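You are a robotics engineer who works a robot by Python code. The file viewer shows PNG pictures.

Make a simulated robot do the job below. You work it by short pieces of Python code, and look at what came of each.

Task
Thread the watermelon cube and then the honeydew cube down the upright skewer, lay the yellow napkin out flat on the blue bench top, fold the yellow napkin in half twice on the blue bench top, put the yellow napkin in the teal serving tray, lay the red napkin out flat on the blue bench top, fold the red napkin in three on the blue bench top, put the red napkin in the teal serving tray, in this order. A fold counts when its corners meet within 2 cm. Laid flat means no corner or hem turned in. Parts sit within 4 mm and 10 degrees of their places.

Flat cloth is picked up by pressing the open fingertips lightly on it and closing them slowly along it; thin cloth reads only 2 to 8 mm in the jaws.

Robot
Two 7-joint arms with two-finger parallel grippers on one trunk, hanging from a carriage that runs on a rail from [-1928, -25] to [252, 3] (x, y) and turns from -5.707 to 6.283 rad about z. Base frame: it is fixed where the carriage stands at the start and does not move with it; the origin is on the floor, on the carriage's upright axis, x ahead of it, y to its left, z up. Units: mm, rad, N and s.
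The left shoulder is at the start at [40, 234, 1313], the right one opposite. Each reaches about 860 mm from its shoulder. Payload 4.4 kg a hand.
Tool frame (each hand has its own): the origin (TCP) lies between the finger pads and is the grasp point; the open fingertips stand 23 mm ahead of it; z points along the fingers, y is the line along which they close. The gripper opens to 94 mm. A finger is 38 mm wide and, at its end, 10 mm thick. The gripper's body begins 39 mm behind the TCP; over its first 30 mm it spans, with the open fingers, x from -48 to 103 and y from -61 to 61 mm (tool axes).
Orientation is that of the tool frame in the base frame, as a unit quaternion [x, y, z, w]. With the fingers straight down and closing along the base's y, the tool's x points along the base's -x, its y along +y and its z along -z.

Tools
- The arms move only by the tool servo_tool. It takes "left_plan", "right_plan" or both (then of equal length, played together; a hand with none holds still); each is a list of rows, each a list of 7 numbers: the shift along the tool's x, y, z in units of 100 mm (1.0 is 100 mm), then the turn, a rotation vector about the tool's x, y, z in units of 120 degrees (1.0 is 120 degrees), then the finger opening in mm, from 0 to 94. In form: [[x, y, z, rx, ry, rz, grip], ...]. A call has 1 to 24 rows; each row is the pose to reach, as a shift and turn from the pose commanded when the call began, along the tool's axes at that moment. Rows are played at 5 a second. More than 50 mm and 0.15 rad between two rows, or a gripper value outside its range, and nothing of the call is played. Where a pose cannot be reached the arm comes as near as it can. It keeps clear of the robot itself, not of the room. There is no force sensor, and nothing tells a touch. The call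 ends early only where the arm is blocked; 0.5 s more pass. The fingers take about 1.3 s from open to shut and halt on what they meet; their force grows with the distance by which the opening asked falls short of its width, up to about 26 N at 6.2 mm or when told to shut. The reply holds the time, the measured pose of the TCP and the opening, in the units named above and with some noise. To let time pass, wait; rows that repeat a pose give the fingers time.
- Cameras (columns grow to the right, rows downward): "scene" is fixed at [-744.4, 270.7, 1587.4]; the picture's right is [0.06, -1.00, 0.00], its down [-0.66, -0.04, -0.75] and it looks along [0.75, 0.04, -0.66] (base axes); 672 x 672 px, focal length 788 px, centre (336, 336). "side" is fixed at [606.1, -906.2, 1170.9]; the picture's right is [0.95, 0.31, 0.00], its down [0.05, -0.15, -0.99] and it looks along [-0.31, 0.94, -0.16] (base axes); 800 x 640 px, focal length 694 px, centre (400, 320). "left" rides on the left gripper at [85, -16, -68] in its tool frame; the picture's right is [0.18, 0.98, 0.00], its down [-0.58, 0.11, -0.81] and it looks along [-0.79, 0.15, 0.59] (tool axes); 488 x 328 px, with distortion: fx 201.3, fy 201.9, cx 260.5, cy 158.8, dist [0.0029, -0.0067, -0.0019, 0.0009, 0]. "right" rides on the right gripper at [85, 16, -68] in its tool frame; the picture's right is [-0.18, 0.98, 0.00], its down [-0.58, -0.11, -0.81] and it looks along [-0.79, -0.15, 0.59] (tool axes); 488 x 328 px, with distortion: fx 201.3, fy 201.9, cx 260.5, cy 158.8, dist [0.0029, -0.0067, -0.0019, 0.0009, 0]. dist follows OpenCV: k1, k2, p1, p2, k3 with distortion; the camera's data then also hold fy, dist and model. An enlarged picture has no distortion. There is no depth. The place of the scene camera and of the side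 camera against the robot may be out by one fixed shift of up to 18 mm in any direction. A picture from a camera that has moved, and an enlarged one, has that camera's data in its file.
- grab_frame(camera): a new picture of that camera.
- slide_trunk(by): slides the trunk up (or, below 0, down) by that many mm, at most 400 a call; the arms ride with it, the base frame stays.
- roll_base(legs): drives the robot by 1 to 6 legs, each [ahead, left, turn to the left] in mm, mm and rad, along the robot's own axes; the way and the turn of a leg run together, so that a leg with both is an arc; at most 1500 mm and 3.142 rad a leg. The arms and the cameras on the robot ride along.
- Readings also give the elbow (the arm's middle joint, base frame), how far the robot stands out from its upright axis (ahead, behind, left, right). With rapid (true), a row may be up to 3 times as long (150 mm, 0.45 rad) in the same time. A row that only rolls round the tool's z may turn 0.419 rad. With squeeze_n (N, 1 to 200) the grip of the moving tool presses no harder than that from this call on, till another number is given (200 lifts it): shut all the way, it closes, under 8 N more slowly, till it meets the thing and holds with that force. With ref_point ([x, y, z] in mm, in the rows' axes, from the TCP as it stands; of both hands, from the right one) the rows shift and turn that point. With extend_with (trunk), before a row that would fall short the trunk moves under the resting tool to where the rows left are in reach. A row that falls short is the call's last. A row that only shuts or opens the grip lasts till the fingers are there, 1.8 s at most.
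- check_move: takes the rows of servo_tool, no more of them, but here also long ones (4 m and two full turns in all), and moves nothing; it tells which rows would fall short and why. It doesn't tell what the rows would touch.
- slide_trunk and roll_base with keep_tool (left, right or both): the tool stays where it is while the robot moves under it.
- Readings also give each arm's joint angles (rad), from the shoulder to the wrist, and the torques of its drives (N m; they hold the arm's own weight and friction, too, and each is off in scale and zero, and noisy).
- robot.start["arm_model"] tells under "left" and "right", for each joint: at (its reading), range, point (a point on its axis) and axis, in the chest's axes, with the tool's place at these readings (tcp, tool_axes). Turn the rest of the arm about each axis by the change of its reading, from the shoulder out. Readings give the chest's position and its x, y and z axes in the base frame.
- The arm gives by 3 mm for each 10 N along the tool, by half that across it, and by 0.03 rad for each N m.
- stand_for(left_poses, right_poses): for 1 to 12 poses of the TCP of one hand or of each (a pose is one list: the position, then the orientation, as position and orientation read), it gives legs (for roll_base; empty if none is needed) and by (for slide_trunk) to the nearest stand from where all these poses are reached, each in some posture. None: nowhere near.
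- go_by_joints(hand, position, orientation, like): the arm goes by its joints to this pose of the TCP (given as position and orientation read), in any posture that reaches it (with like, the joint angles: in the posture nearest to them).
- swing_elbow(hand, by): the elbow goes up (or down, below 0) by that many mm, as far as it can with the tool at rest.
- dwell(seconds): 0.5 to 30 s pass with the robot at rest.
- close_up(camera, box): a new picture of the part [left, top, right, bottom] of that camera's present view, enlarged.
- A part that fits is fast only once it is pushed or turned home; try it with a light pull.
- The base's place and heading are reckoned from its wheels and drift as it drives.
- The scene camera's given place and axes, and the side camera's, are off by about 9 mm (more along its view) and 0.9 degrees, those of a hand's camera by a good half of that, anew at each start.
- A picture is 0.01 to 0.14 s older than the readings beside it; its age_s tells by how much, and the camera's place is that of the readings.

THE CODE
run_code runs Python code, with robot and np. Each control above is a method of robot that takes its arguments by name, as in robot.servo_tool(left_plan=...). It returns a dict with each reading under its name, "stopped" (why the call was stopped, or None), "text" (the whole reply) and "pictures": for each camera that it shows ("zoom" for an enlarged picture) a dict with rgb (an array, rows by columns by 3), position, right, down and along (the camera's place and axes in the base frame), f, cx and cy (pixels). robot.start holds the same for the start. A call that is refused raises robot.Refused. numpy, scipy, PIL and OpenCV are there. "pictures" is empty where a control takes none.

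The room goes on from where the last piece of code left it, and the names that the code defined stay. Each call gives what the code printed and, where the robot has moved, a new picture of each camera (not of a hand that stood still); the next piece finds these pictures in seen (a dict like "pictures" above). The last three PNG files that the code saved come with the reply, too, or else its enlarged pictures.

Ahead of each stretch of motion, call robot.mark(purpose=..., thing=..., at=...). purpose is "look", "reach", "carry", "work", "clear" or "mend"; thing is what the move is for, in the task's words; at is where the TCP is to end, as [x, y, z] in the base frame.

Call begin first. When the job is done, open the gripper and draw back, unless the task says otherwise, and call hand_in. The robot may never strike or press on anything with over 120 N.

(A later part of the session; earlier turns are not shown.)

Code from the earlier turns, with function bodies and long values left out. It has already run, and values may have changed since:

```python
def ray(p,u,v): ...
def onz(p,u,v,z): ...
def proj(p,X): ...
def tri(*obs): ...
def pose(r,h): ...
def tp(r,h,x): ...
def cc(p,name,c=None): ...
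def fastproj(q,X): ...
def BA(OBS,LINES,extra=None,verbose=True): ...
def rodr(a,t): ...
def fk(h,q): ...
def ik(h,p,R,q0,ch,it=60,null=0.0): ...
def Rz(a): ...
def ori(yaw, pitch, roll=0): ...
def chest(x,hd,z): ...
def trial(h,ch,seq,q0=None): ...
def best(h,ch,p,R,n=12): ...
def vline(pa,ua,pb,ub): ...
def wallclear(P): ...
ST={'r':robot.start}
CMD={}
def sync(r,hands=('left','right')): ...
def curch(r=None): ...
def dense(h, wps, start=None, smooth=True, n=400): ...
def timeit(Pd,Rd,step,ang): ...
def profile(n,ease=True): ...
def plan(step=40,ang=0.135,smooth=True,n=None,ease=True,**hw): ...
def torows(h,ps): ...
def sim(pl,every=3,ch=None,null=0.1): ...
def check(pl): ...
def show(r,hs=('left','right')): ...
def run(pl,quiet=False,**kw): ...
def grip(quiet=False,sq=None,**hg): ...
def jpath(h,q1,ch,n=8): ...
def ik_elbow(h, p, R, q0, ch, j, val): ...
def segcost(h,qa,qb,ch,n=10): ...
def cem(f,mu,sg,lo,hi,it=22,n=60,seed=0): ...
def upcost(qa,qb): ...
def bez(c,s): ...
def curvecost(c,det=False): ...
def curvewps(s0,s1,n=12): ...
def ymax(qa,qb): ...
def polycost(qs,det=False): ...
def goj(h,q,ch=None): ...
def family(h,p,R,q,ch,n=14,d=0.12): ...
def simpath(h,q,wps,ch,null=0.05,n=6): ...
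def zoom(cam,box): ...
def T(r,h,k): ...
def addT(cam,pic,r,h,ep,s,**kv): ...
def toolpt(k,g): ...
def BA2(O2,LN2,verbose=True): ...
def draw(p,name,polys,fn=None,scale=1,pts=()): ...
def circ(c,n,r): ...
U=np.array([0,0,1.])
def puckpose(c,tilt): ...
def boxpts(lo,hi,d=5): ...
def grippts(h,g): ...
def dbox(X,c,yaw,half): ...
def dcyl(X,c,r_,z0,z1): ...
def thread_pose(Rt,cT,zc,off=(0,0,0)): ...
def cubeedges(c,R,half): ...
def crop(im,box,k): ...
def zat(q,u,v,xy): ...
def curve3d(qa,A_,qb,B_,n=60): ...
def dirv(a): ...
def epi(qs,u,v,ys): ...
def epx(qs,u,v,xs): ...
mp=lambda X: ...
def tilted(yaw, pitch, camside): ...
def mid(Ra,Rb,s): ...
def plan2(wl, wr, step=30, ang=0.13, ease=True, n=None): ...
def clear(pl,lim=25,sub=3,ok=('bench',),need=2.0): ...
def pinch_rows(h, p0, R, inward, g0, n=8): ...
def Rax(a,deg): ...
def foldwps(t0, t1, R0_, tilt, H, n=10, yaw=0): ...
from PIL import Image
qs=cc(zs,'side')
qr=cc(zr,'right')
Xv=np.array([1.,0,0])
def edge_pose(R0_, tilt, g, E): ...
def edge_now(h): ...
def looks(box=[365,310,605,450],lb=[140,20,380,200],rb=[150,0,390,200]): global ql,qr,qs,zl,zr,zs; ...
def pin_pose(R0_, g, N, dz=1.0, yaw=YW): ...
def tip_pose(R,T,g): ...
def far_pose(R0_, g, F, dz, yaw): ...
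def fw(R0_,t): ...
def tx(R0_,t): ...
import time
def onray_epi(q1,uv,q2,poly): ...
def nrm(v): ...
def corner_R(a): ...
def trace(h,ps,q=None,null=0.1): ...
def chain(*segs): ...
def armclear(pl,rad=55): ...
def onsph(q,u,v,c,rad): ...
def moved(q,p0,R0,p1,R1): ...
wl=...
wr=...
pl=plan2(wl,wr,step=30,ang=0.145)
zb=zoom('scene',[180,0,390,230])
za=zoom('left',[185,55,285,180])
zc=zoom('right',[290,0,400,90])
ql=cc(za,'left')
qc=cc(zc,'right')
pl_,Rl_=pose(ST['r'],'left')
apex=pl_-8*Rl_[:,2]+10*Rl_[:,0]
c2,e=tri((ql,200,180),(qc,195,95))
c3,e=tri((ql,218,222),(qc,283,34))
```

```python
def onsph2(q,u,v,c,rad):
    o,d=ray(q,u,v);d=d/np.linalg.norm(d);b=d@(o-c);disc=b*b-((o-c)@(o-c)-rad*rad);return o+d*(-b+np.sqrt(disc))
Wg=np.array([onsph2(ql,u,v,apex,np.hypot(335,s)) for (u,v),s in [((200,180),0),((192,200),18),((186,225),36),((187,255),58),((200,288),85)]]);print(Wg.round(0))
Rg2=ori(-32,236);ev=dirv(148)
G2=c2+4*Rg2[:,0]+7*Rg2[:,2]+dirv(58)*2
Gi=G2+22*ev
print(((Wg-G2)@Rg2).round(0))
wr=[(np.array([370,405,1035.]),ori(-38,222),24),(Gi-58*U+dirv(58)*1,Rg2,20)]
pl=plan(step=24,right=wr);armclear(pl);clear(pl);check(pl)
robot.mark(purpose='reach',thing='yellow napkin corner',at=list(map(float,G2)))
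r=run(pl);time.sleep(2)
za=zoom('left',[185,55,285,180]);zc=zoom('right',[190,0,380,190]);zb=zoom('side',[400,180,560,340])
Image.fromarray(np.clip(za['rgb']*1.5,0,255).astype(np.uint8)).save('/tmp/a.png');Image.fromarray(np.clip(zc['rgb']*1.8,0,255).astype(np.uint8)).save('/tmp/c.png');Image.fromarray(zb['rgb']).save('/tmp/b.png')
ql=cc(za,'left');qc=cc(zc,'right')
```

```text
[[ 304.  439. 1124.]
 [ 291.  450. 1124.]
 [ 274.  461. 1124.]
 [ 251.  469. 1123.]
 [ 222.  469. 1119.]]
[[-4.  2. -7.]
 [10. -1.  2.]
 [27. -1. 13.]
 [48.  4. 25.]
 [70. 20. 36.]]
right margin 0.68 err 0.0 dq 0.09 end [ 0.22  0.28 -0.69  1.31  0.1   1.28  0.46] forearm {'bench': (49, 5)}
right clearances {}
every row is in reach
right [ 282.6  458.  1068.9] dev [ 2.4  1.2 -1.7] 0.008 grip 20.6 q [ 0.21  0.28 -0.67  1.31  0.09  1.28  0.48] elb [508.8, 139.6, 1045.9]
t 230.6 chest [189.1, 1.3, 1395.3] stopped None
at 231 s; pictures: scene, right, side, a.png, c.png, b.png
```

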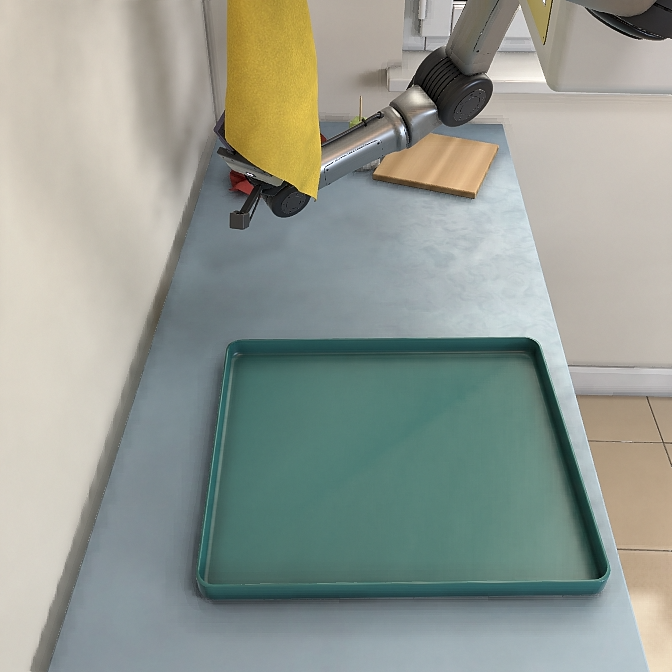

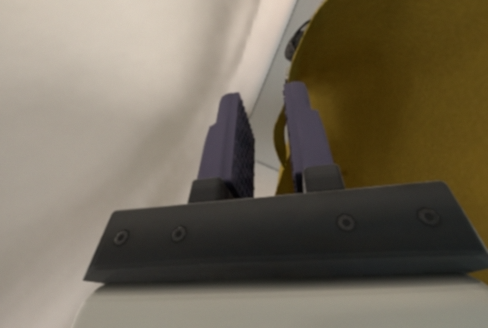

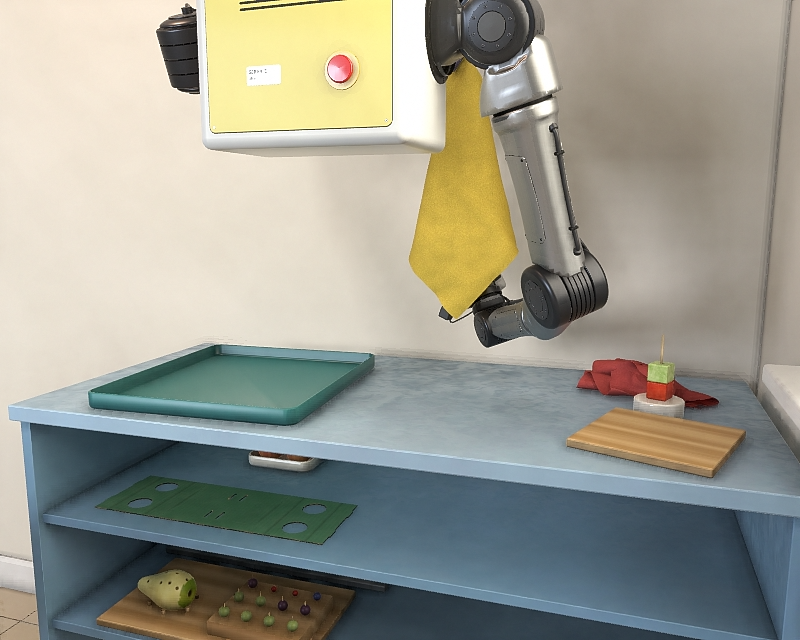

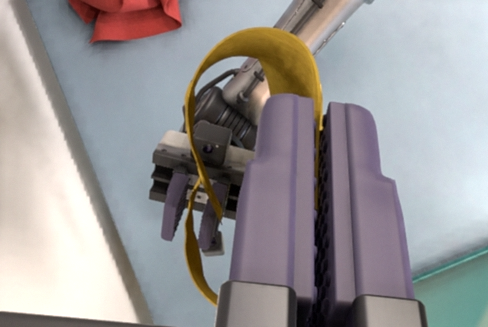

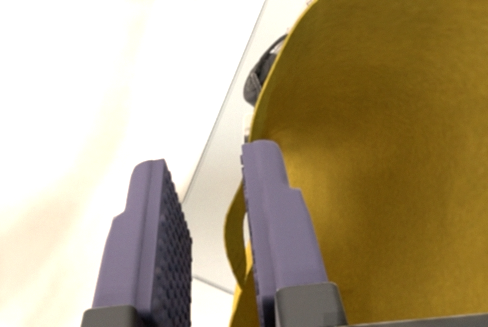

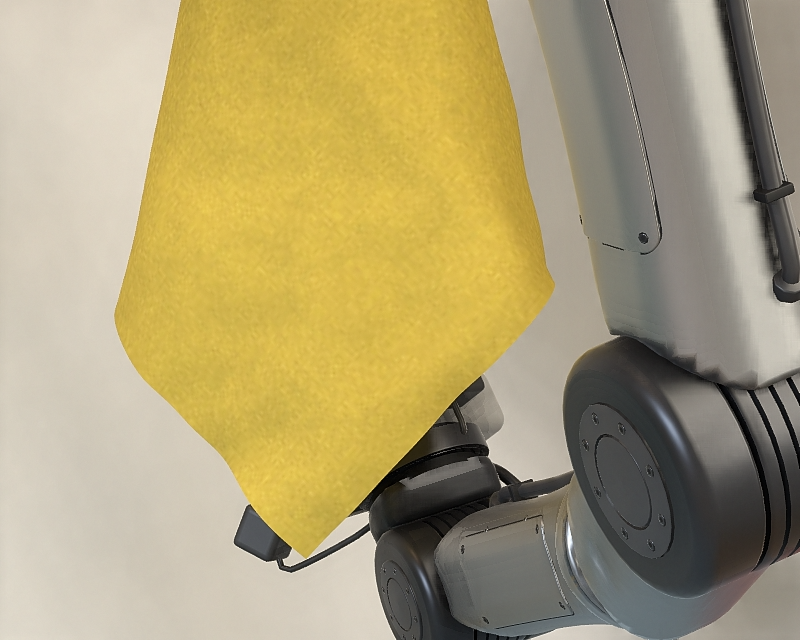

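```python
wr=[(Gi-22*U+dirv(58)*4,Rg2,18),(Gi-5*ev-6*U+dirv(58)*3,Rg2,17),(G2+dirv(58)*2+U*2,Rg2,16)]
pl=plan(step=13,right=wr);r=run(pl);time.sleep(1)
za=zoom('left',[195,85,255,165]);zc=zoom('right',[200,20,360,190]);zb=zoom('side',[400,180,560,340])
Image.fromarray(np.clip(za['rgb']*1.5,0,255).astype(np.uint8)).save('/tmp/a.png');Image.fromarray(np.clip(zc['rgb']*1.8,0,255).astype(np.uint8)).save('/tmp/c.png');Image.fromarray(zb['rgb']).save('/tmp/b.png')
ql=cc(za,'left');qc=cc(zc,'right')
```

```text
right [ 300.   446.5 1130.3] dev [ 0.6  0.5 -0.3] 0.006 grip 16.8 q [ 0.16  0.37 -0.63  1.57  0.12  1.11  0.49] elb [541.2, 121.2, 1048.8]
t 232.6 chest [189.0, 1.4, 1395.3] stopped None
at 233 s; pictures: scene, right, side, a.png, c.png, b.png
```

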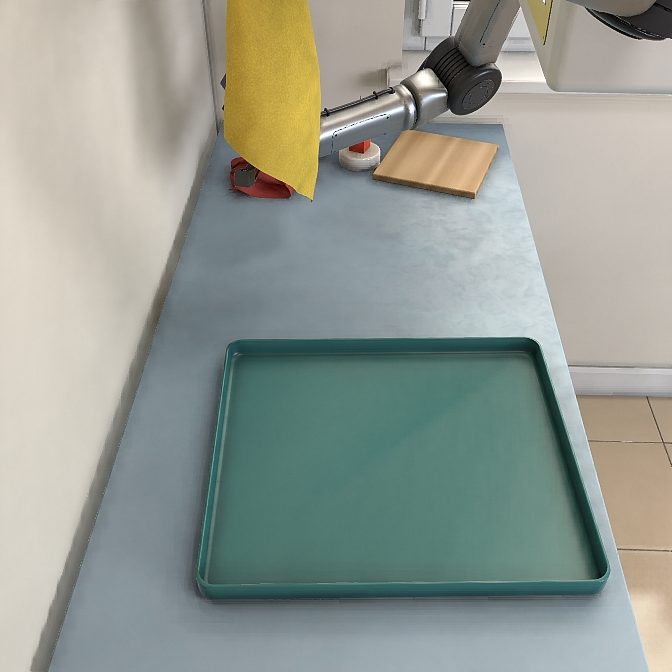

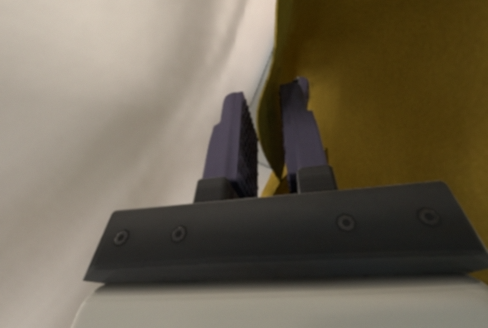

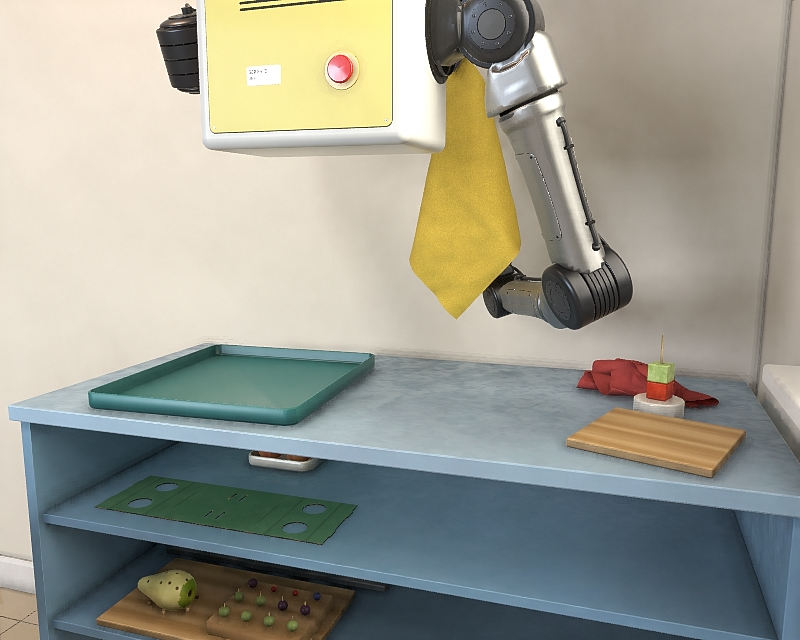

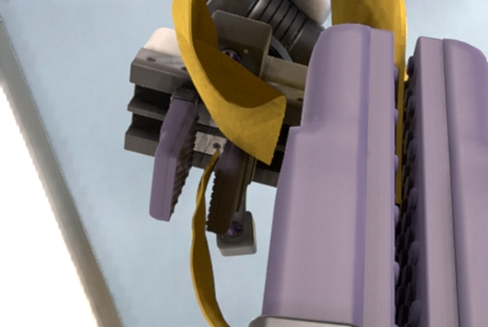

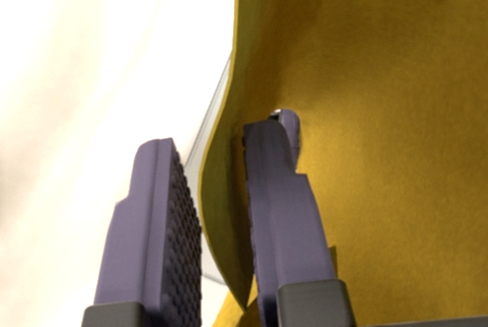

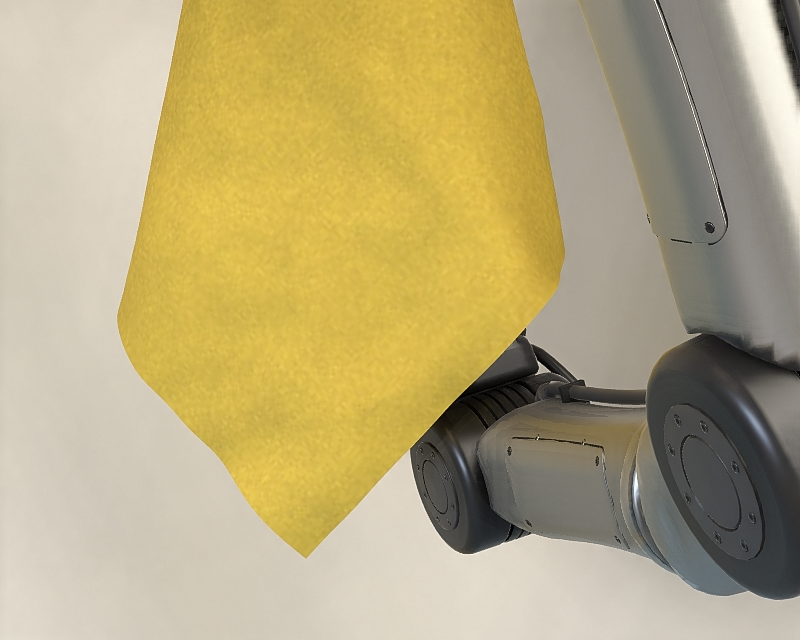

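```python
p_,R_=pose(ST['r'],'right')
X,e=tri((ql,220,150),(qc,245,312));print(X,e,((X-p_)@R_).round(0))
E=curve3d(qc,[(222,272),(203,215),(205,160),(230,80)],ql,[(220,150),(205,175),(196,220),(196,270),(210,322)]);print(((E-p_)@R_).round(0))
```

```text
[ 307.3  436.2 1116.2] [0.1 0.1] [ -2.   5. -18.]
(222, 272) [209.1 168.2] [ 300.3  444.8 1115.8] 0.1
(203, 215) [201.2 194. ] [ 289.2  453.4 1111.2] 0.2
(205, 160) [197.  214.8] [ 279.9  457.9 1119.5] 0.2
(230, 80) [196.  254.1] [ 262.1  461.5 1149.6] 0.2
[[  7.   1. -13.]
 [ 21.  -0.  -9.]
 [ 25.   1.   4.]
 [ 22.   7.  39.]]
at 233 s; pictures: none, as the robot has not moved
```

```python
p0_=CMD['right'][0]
r=run({'right':[(p0_-3*Rg2[:,2],Rg2,13),(p0_-7*Rg2[:,2],Rg2,7),(p0_-7*Rg2[:,2],Rg2,0)]},quiet=True);r=grip(right=0)
CO={'left':np.array([10,0,-8.]),'right':np.array([-2,0,-11.])}
def cpose(h,c,R,g=0): return np.array(c,float)-R@CO[h],R,g
def cof(h,w): return w[0]+w[1]@CO[h]
def jpath(h,q0,q1,ss):
    cp,cR=curch();out=[]
    for s in ss:
        x,Rx,P,A=fk(h,np.array(q0)*(1-s)+np.array(q1)*s);out.append((cR@x+cp,cR@Rx))
    return out
RRs=ori(0,128);RLs=ori(180,100)
tR=cpose('right',[487,372,1172],RRs);q0=np.array(ST['r']['right_joint angles'])
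q1,e,mg,el=ik('right',tR[0],tR[1],[0.9,1.2,-1.3,2.1,1.4,-1.0,-0.8],curch(),null=0.1);print(np.array2string(q1,precision=2),e,mg)
JP=jpath('right',q0,q1,[.2,.4,.6,.8])
for p,R in JP: print(p.round(0),R[:,2].round(2),R[:,0].round(2))
```

```text
right [ 302.9  444.7 1123.6] dev [ 0.2  0.7 -1.1] 0.004 grip 1.6 q [ 0.16  0.37 -0.62  1.56  0.12  1.14  0.49] elb [542.8, 118.1, 1048.8]
t 234.9 chest [189.0, 1.4, 1395.3] stopped None
[ 0.91  1.38 -1.17  2.17  1.87 -1.   -0.99] 1.900719175349447e-07 0.3387391276895739
[ 335.  516. 1156.] [-0.6  0.6  0.6] [-0.4  0.4 -0.8]
[ 360.  551. 1163.] [-0.7  0.7  0.3] [-0.1  0.3 -1. ]
[ 392.  539. 1153.] [-0.7  0.7 -0.2] [ 0.3  0.1 -0.9]
[ 435.  476. 1145.] [-0.7  0.4 -0.6] [ 0.6 -0.1 -0.8]
at 235 s; pictures: scene, right, side
```

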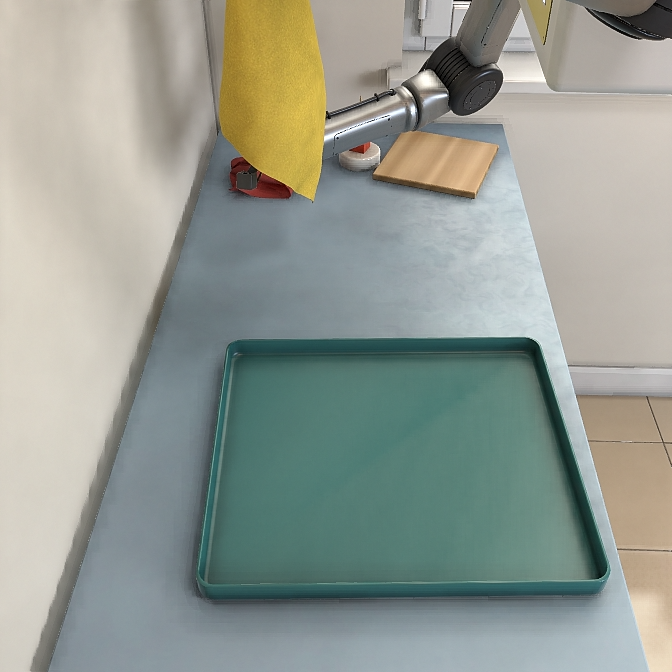

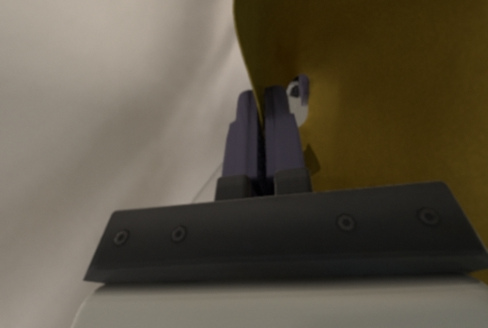

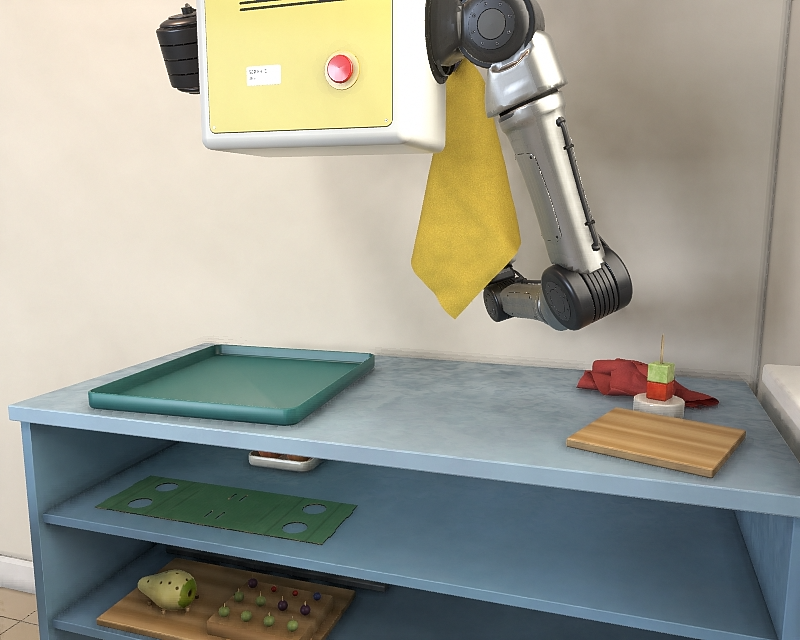

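```python
wl=[cpose('left',[250,400,1405],ori(290,60)),cpose('left',[205,398,1315],ori(232,85)),cpose('left',[146,385,1188],RLs)]
for yw,y2 in [(-45,440),(-38,440),(-52,440),(-45,420)]:
    wr=[cpose('right',[395,462,1130],ori(-42,218)),cpose('right',[455,y2,1152],ori(yw,160)),cpose('right',[486,385,1188],RRs)]
    pl=plan2(wl,wr,step=28,ang=0.135);m,e,dq,Q=trace('right',pl['right']);print(yw,y2,len(Q),m,e,dq,np.array2string(Q[-1],precision=2), max(np.linalg.norm(cof('left',a_)-cof('right',b_)) for a_,b_ in zip(pl['left'],pl['right'])).round())
```

```text
-45 440 24 0.0 142.3 0.72 [ 1.98  1.31 -2.32  2.15 -1.06  0.8   2.04] 340.0
-38 440 24 0.0 2.4 0.48 [ 1.99  1.3  -2.34  2.15 -1.05  0.8   2.03] 340.0
-52 440 25 0.29 0.0 0.49 [ 1.22  1.37 -1.46  2.15  1.93 -0.99 -1.  ] 340.0
-45 420 24 0.0 698.3 0.96 [ 1.91  1.32 -2.24  2.15 -1.08  0.82  2.05] 340.0
at 235 s; pictures: none, as the robot has not moved
```

```python
for y1,yw,pt,y2 in [(-48,-54,165,445),(-50,-58,165,445),(-55,-62,165,450),(-55,-66,165,455),(-50,-55,155,445),(-52,-58,150,445)]:
    wr=[cpose('right',[395,462,1130],ori(y1,215)),cpose('right',[455,y2,1152],ori(yw,pt)),cpose('right',[486,385,1188],RRs)]
    pl=plan2(wl,wr,step=28,ang=0.135);out=[]
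    for nl in (0.0,0.1,0.3):
        m,e,dq,Q=trace('right',pl['right'],null=nl);out.append((m,e,dq,Q[-1][4:].round(1).tolist()))
    print(y1,yw,pt,y2,len(Q),out)
```

```text
-48 -54 165 445 25 [(np.float64(0.31), np.float64(0.0), np.float64(0.68), [2.0, -0.9, -1.0]), (np.float64(0.31), np.float64(0.0), np.float64(0.65), [2.0, -1.0, -1.0]), (np.float64(0.31), np.float64(0.0), np.float64(0.59), [1.9, -1.0, -1.0])]
-50 -58 165 445 26 [(np.float64(0.28), np.float64(0.0), np.float64(0.46), [1.9, -1.0, -1.0]), (np.float64(0.28), np.float64(0.0), np.float64(0.46), [1.9, -1.0, -1.0]), (np.float64(0.28), np.float64(0.0), np.float64(0.45), [1.9, -1.0, -1.0])]
-55 -62 165 450 26 [(np.float64(0.28), np.float64(0.0), np.float64(0.36), [1.9, -1.1, -1.0]), (np.float64(0.28), np.float64(0.0), np.float64(0.36), [1.9, -1.1, -1.0]), (np.float64(0.28), np.float64(0.0), np.float64(0.35), [1.9, -1.1, -1.0])]
-55 -66 165 455 27 [(np.float64(0.27), np.float64(0.0), np.float64(0.31), [1.9, -1.1, -0.9]), (np.float64(0.27), np.float64(0.0), np.float64(0.31), [1.9, -1.1, -0.9]), (np.float64(0.27), np.float64(0.0), np.float64(0.3), [1.8, -1.1, -0.9])]
-50 -55 155 445 25 [(np.float64(0.27), np.float64(0.0), np.float64(0.33), [1.9, -1.1, -1.0]), (np.float64(0.27), np.float64(0.0), np.float64(0.33), [1.9, -1.1, -1.0]), (np.float64(0.27), np.float64(0.0), np.float64(0.32), [1.9, -1.1, -1.0])]
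-52 -58 150 445 25 [(np.float64(0.25), np.float64(0.0), np.float64(0.27), [1.9, -1.1, -0.9]), (np.float64(0.25), np.float64(0.0), np.float64(0.27), [1.9, -1.1, -0.9]), (np.float64(0.25), np.float64(0.0), np.float64(0.27), [1.8, -1.1, -0.9])]
at 235 s; pictures: none, as the robot has not moved
```

```python
wr=[cpose('right',[395,462,1130],ori(-52,215)),cpose('right',[455,445,1152],ori(-58,150)),cpose('right',[486,385,1188],RRs)]
pl=plan2(wl,wr,step=28,ang=0.135);armclear(pl);clear(pl);check(pl)
robot.mark(purpose='mend',thing='yellow napkin, spread by two corners',at=list(map(float,wr[-1][0])))
r=run(pl);time.sleep(3)
looks([360,150,620,420],[120,0,420,200],[120,0,420,200])
```

```text
left margin 0.35 err 0.0 dq 0.11 end [ 1.58  0.5  -1.75  2.16  1.46 -1.25  0.11] forearm {}
right margin 0.25 err 0.0 dq 0.27 end [ 0.72  1.32 -0.89  2.15  1.85 -1.12 -0.95] forearm {}
left clearances {}
right clearances {}
every row is in reach
left [ 157.7  386.9 1182.1] dev [0.5 1.9 0.2] 0.007 grip 1.5 q [ 1.55  0.5  -1.72  2.16  1.46 -1.27  0.11] elb [-195.6, 389.4, 1383.8]
right [ 481.5  383.5 1177.8] dev [ 0.7 -1.5 -0.3] 0.006 grip 1.6 q [ 0.69  1.32 -0.85  2.15  1.85 -1.12 -0.95] elb [779.3, 126.3, 1317.5]
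t 241.5 chest [188.1, 1.1, 1394.5] stopped None
at 243 s; pictures: scene, right, left, side, a.png, b.png, c.png
```

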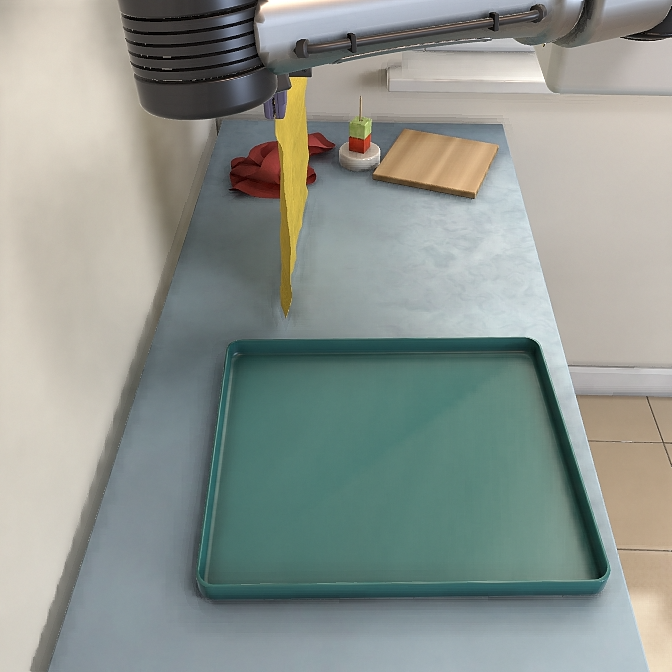

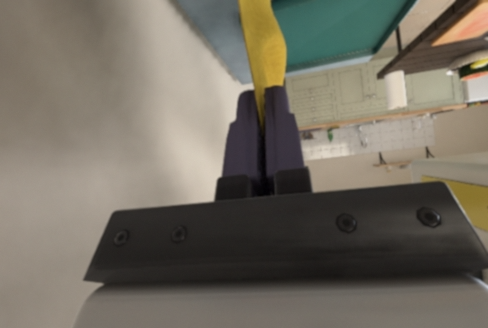

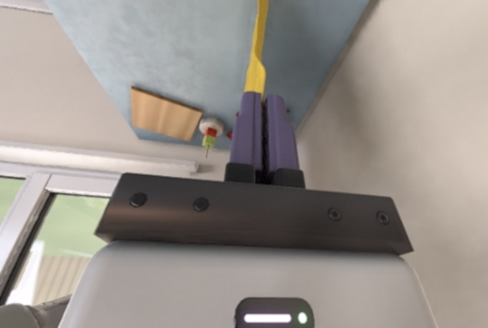

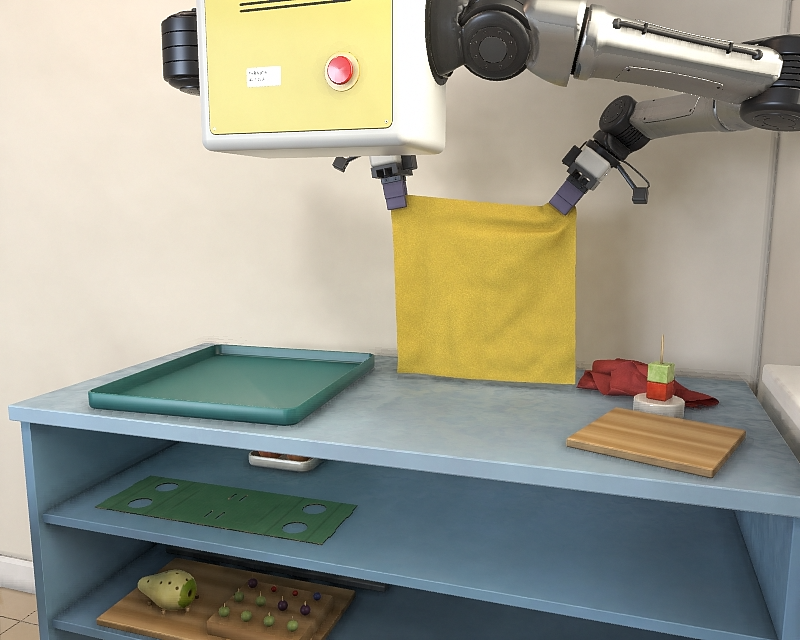

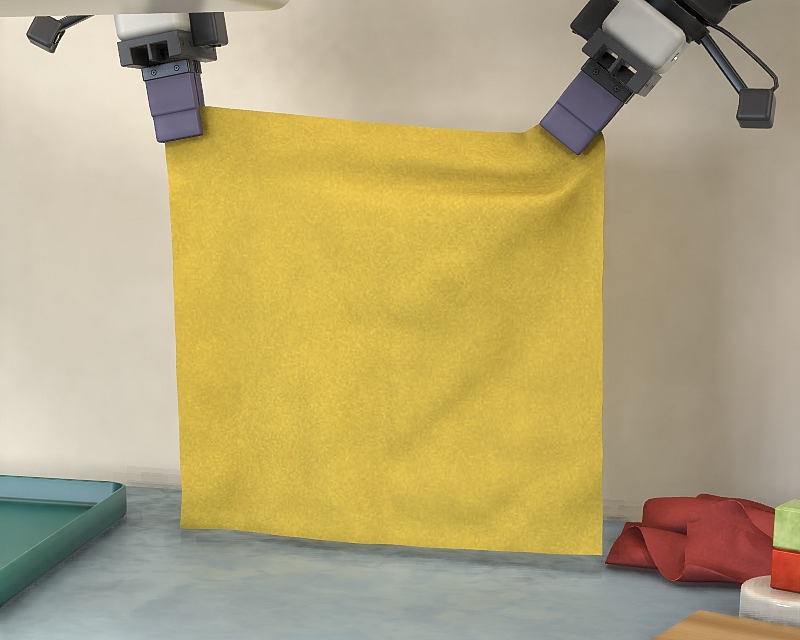

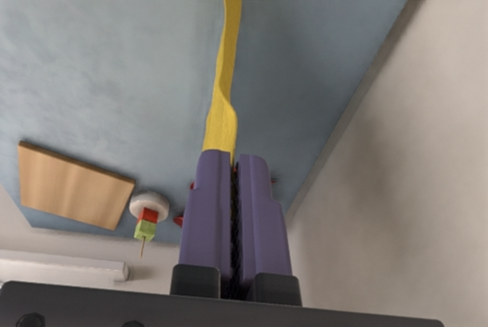

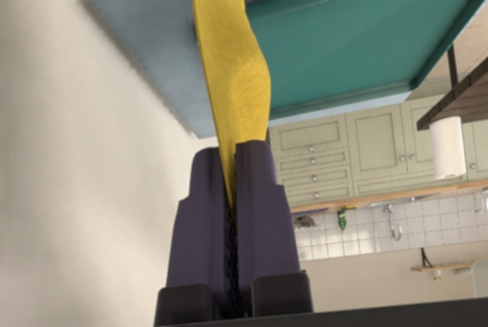

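```python
qsc=cc(seen['scene'],'scene')
BL,e=tri((qs,181,528),(qsc,286,318));print(BL,e)
print(epi(qs,602,555,[370,385,400]),epi(qs,400,545,[375]),epi(qs,605,137,[385]),epi(qs,400,123,[385]))
for h in CO: print(h,cof(h,pose(ST['r'],h)))
```

```text
[160.8 387.8 829.3] [0.1 0.1]
[array([513.8, 370. , 840.3]), array([512.7, 385. , 836.5]), array([511.6, 400. , 832.8])] [array([353.6, 375. , 833.5])] [array([ 501.1,  385. , 1161.7])] [array([ 343.3,  385. , 1172.1])]
left [ 146.5  386.9 1188.2]
right [ 486.7  383.5 1187.7]
at 243 s; pictures: none, as the robot has not moved
```

```python
RLe=Rax(Xv,-45)@ori(180,94);RRe=tilted(205,50,1)
def Lc(y,z,s=0): return cpose('left',[143,y,z],mid(RLs,RLe,s))
def Rc(y,z,s=0,x=483): return cpose('right',[x,y,z-10],mid(RRs,RRe,s))
wl=[Lc(368,1176),Lc(280,1097),Lc(192,1006),Lc(205,985,.15),Lc(280,930,.55)]
wr=[Rc(368,1176),Rc(280,1097),Rc(192,1006),Rc(205,985,.15),Rc(280,930,.55)]
el=[tip_pose(RLe,[154,339,835],0)];er=[tip_pose(RRe,[457,353,834],0)]
print(cof('left',el[0]),cof('right',er[0]))
pl=plan2(wl,wr,step=26,ang=0.135);print(len(pl['left']))
al=chain(lambda:pl,lambda:plan2(el,er,step=20));armclear(al);clear(al);check(al)
```

```text
[141.9 360.4 856.4] [476. 364. 860.]
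18
left margin 0.11 err 0.0 dq 0.15 end [ 0.86  0.2  -1.72  1.08  1.75 -1.43 -0.7 ] forearm {}
right margin 0.19 err 0.0 dq 0.1 end [ 0.44  0.86 -1.12  1.42  1.72 -1.09 -0.28] forearm {'skewer': (44, 24)}
left clearances {'bench': (8.0, 25)}
right clearances {'bench': (8.6, 25)}
every row is in reach
at 243 s; pictures: scene, side
```

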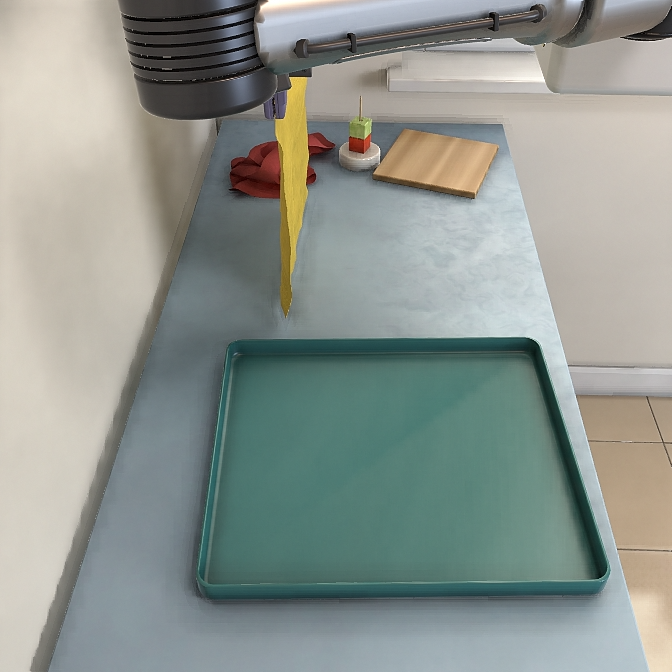

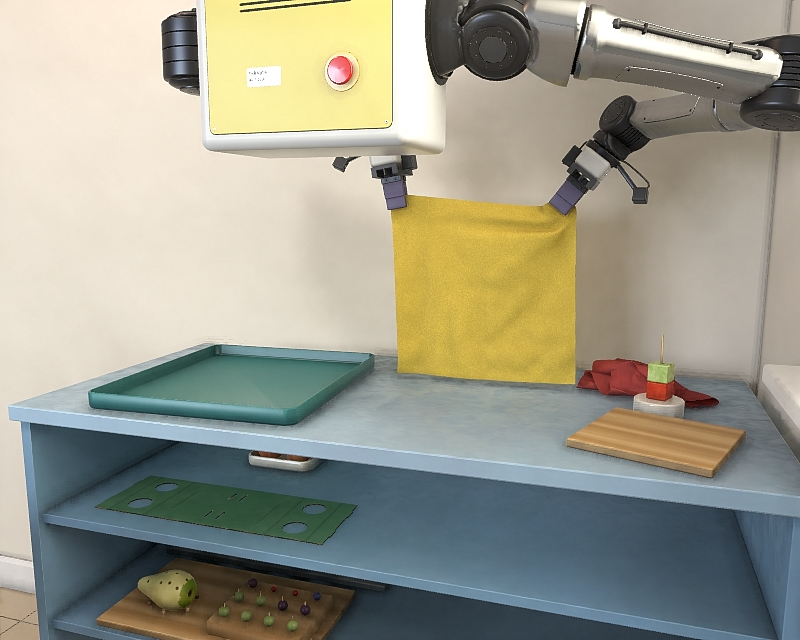

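```python
pl=plan2(wl,wr,step=22,ang=0.135);print(len(pl['left']))
robot.mark(purpose='work',thing='yellow napkin, first fold',at=list(map(float,er[0][0])))
r=run(pl);looks([350,280,620,450],[100,0,488,260],[0,0,400,260])
```

```text
20
left [155.7 277.9 926.7] dev [1.8 0.8 2.8] 0.005 grip 1.5 q [ 1.11  0.37 -2.04  1.83  1.44 -1.   -0.09] elb [-153.2, 358.8, 1226.4]
right [478.1 277.3 910.2] dev [-0.   0.2 -0.2] 0.002 grip 1.6 q [ 0.3   1.14 -1.14  1.88  1.57 -0.81 -0.58] elb [752.5, 100.2, 1224.4]
t 247.6 chest [188.6, 2.9, 1397.5] stopped None
at 248 s; pictures: scene, right, left, side, a.png, b.png, c.png
```

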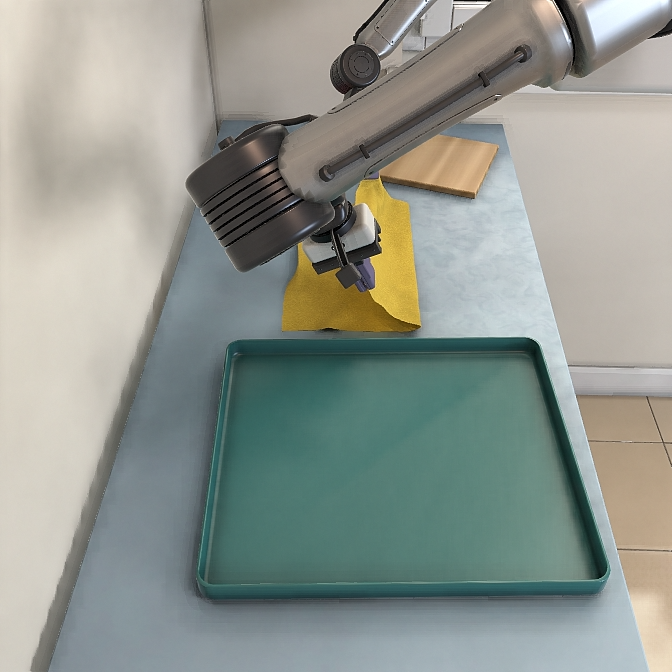

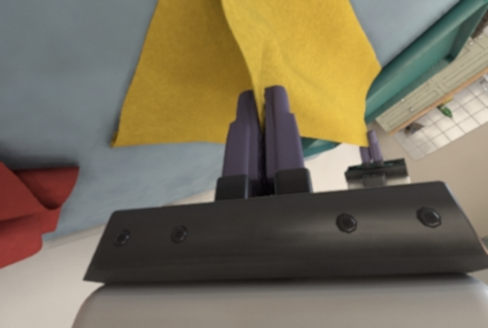

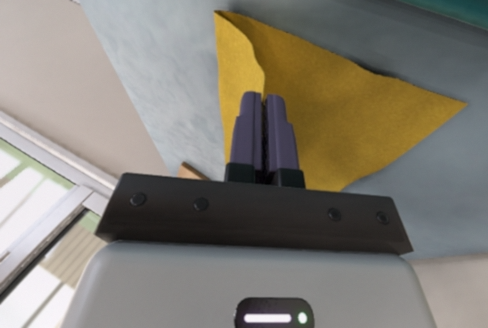

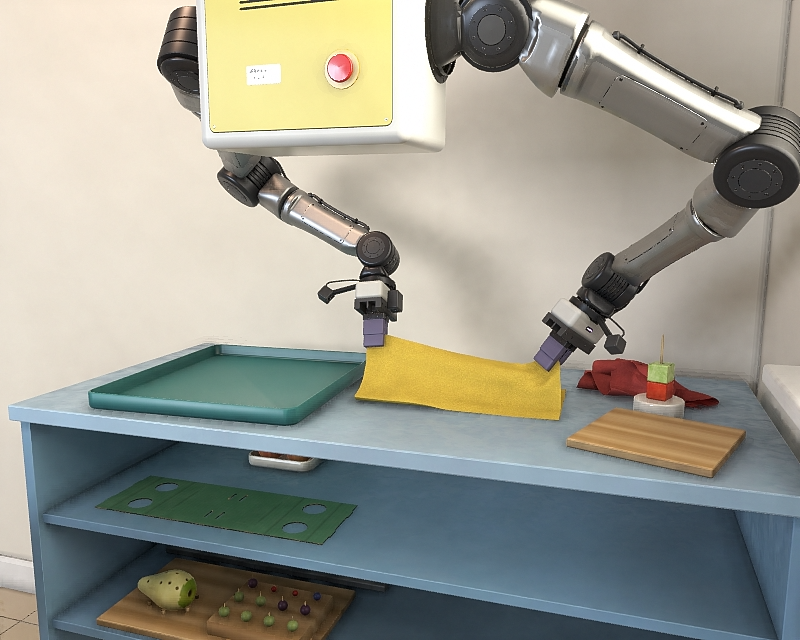

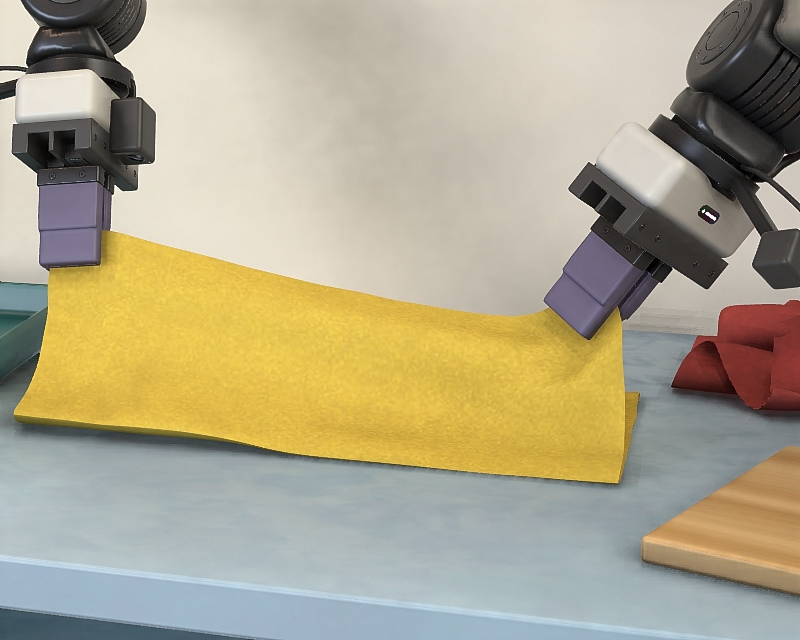

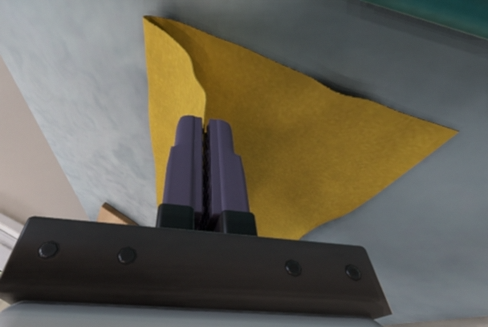

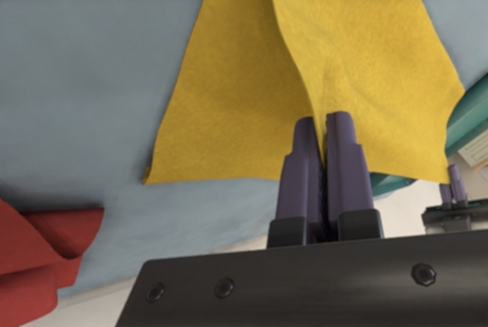

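```python
qsc=cc(seen['scene'],'scene')
print('BL',onz(ql,458,131,820.3),onz(qsc,282,331,820.3))
print('BR',onz(qr,144,184,820.3),onz(qs,640,393,820.3))
print('foldL',tri((qs,15,416),(ql,144,17)),'foldR',onz(qs,618,483,820.3))
za=zoom('right',[85,110,150,165]);Image.fromarray(za['rgb']).save('/tmp/a.png')
zb=zoom('side',[525,335,585,425]);Image.fromarray(zb['rgb']).save('/tmp/b.png')
zc=zoom('scene',[270,270,430,345]);Image.fromarray(zc['rgb']).save('/tmp/c.png')
```

```text
BL [140.2 392.6 820.3] [141.4 392.3 820.3]
BR [491.1 398.8 820.3] [495.  401.  820.3]
foldL (array([150.7, 185.8, 829.5]), array([0.2, 0.2])) foldR [502.7 201.2 820.3]
at 248 s; pictures: a.png, b.png, c.png
```

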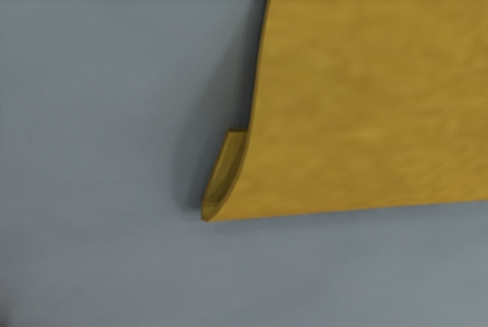

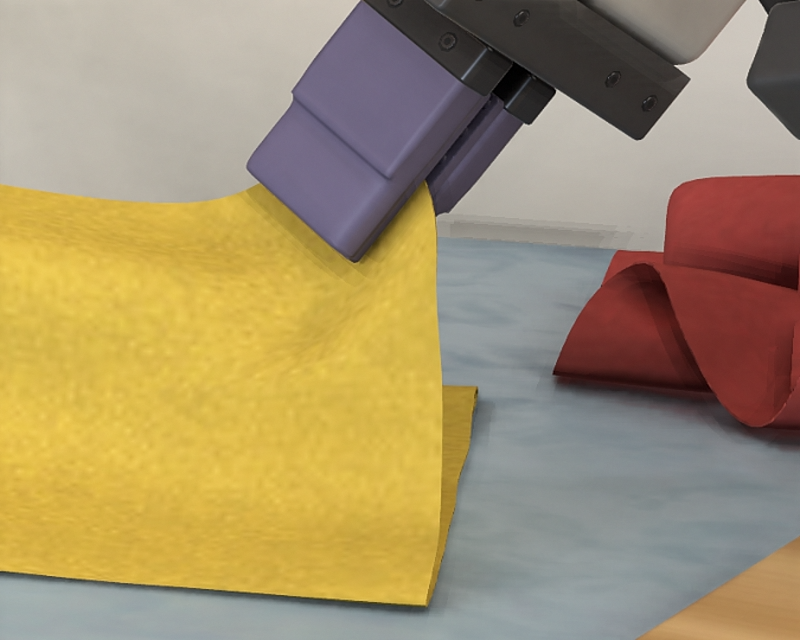

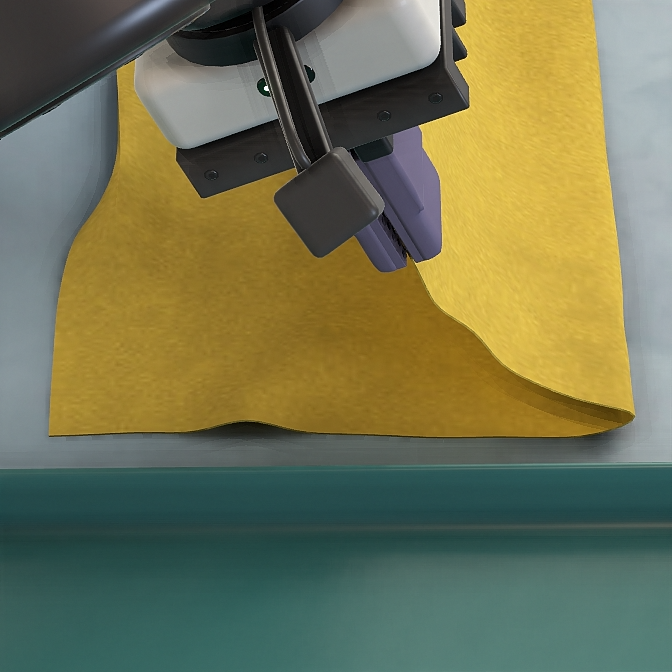

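```python
wl=[Lc(262,1005,.15),Lc(330,1110),Lc(415,1197)];wr=[Rc(262,1005,.15),Rc(330,1110),Rc(415,1197)]
pl=plan2(wl,wr,step=28,ang=0.135);print(len(pl['left']));armclear(pl);clear(pl)
robot.mark(purpose='mend',thing='yellow napkin, hem tucked under',at=list(map(float,wr[-1][0])))
r=run(pl);time.sleep(1.5);looks([380,300,600,410],[120,0,420,200],[120,0,420,200])
```

```text
15
left margin 0.25 err 0.0 dq 0.13 end [ 1.5   0.51 -1.64  2.08  1.47 -1.34  0.01] forearm {}
right margin 0.3 err 0.0 dq 0.09 end [ 0.71  1.23 -0.83  2.06  1.82 -1.19 -0.94] forearm {}
left clearances {}
right clearances {}
left [ 153.1  415.5 1193.2] dev [-1.1  0.5  2.3] 0.004 grip 1.5 q [ 1.62  0.5  -1.77  2.08  1.53 -1.22  0.01] elb [-194.2, 390.2, 1409.1]
right [ 478.9  414.7 1177.1] dev [ 1.1 -0.3 -0. ] 0.004 grip 1.6 q [ 0.74  1.23 -0.87  2.06  1.83 -1.18 -0.95] elb [771.6, 150.9, 1303.5]
t 251.2 chest [188.0, 2.5, 1399.0] stopped None
at 253 s; pictures: scene, right, left, side, a.png, b.png, c.png
```

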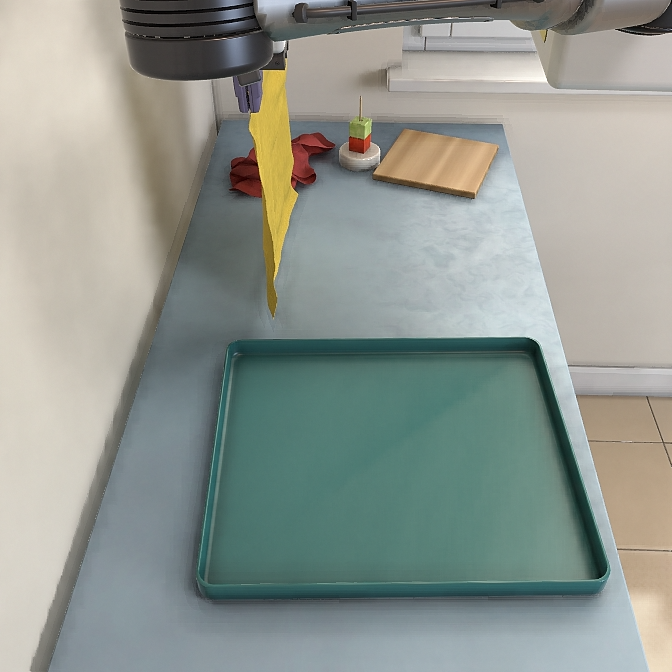

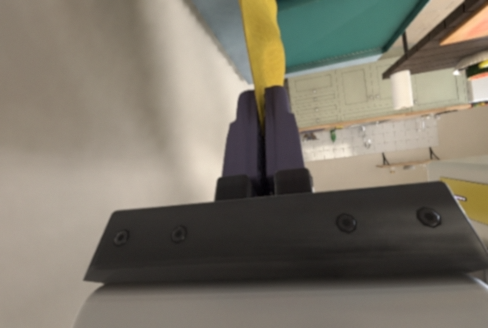

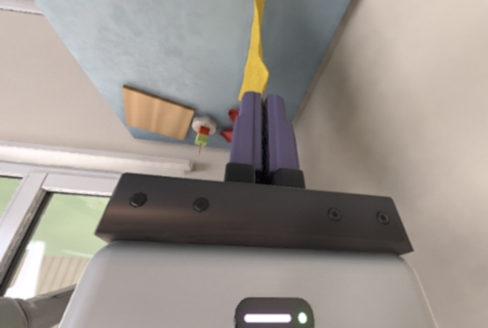

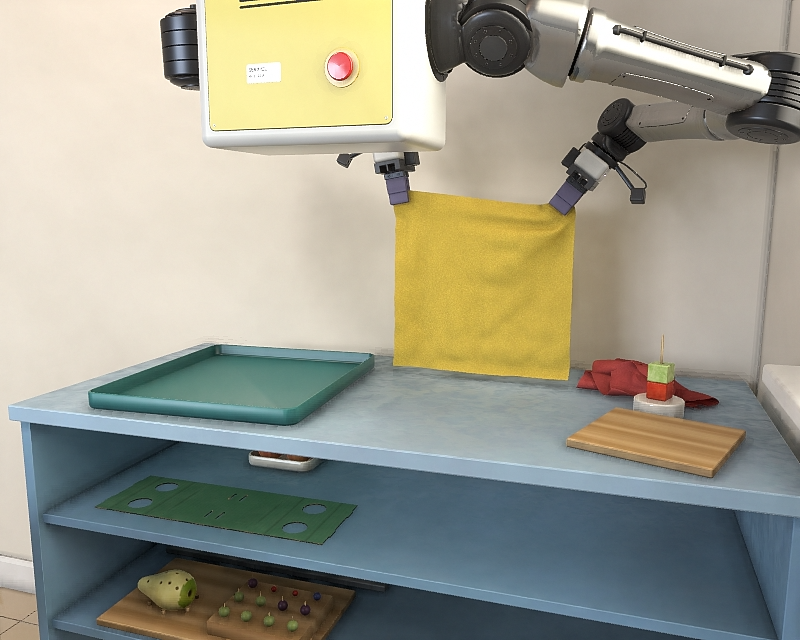

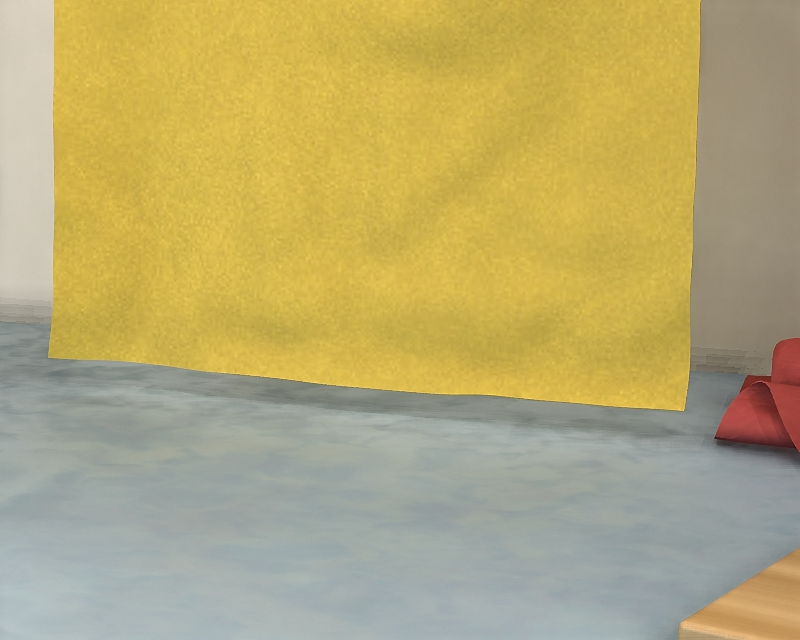

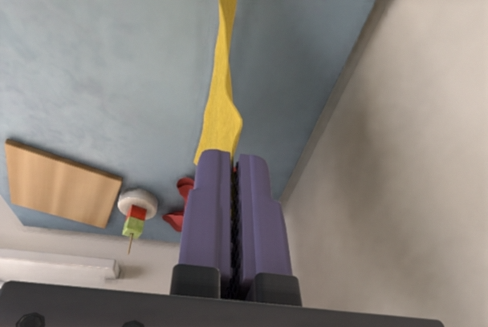

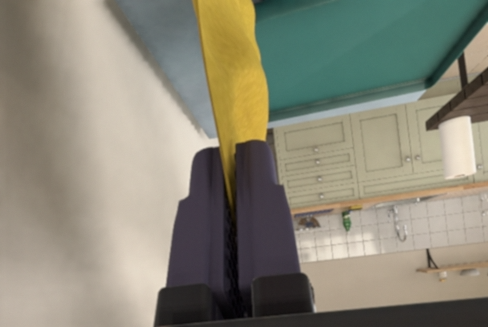

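```python
print(epi(qs,48,358,[415]),epi(qs,685,411,[415]),epi(qs,330,385,[410]))
P_=[(390,1189,0),(352,1176,0),(315,1150,0),(255,1085,0),(183,1006,0),(195,985,.15),(270,928,.55)]
wl=[Lc(*a_) for a_ in P_];wr=[Rc(a_[0],a_[1]+1,a_[2],485) for a_ in P_]
pl=plan2(wl,wr,step=20,ang=0.135);print(len(pl['left']));armclear(pl);clear(pl)
robot.mark(purpose='work',thing='yellow napkin, first fold',at=list(map(float,er[0][0])))
r=run(pl);looks([350,280,620,450],[100,0,488,260],[0,0,400,260])
```

```text
[array([141.7, 415. , 837. ])] [array([497.5, 415. , 835.9])] [array([307.5, 410. , 835.7])]
24
left margin 0.1 err 0.0 dq 0.12 end [ 0.96  0.42 -1.87  1.84  1.32 -1.14 -0.09] forearm {}
right margin 0.18 err 0.0 dq 0.1 end [ 0.28  1.15 -1.15  1.89  1.57 -0.79 -0.6 ] forearm {}
left clearances {}
right clearances {}
left [155.6 266.3 923.2] dev [ 1.7 -0.8  1.3] 0.004 grip 1.5 q [ 1.17  0.33 -2.13  1.84  1.45 -0.91 -0.04] elb [-139.2, 372.7, 1241.1]
right [481.2 267.  909.1] dev [ 1.1 -0.1 -0.3] 0.002 grip 1.6 q [ 0.31  1.16 -1.18  1.89  1.58 -0.78 -0.6 ] elb [756.0, 100.4, 1234.9]
t 258.1 chest [188.9, 2.2, 1396.8] stopped None
at 258 s; pictures: scene, right, left, side, a.png, b.png, c.png
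```

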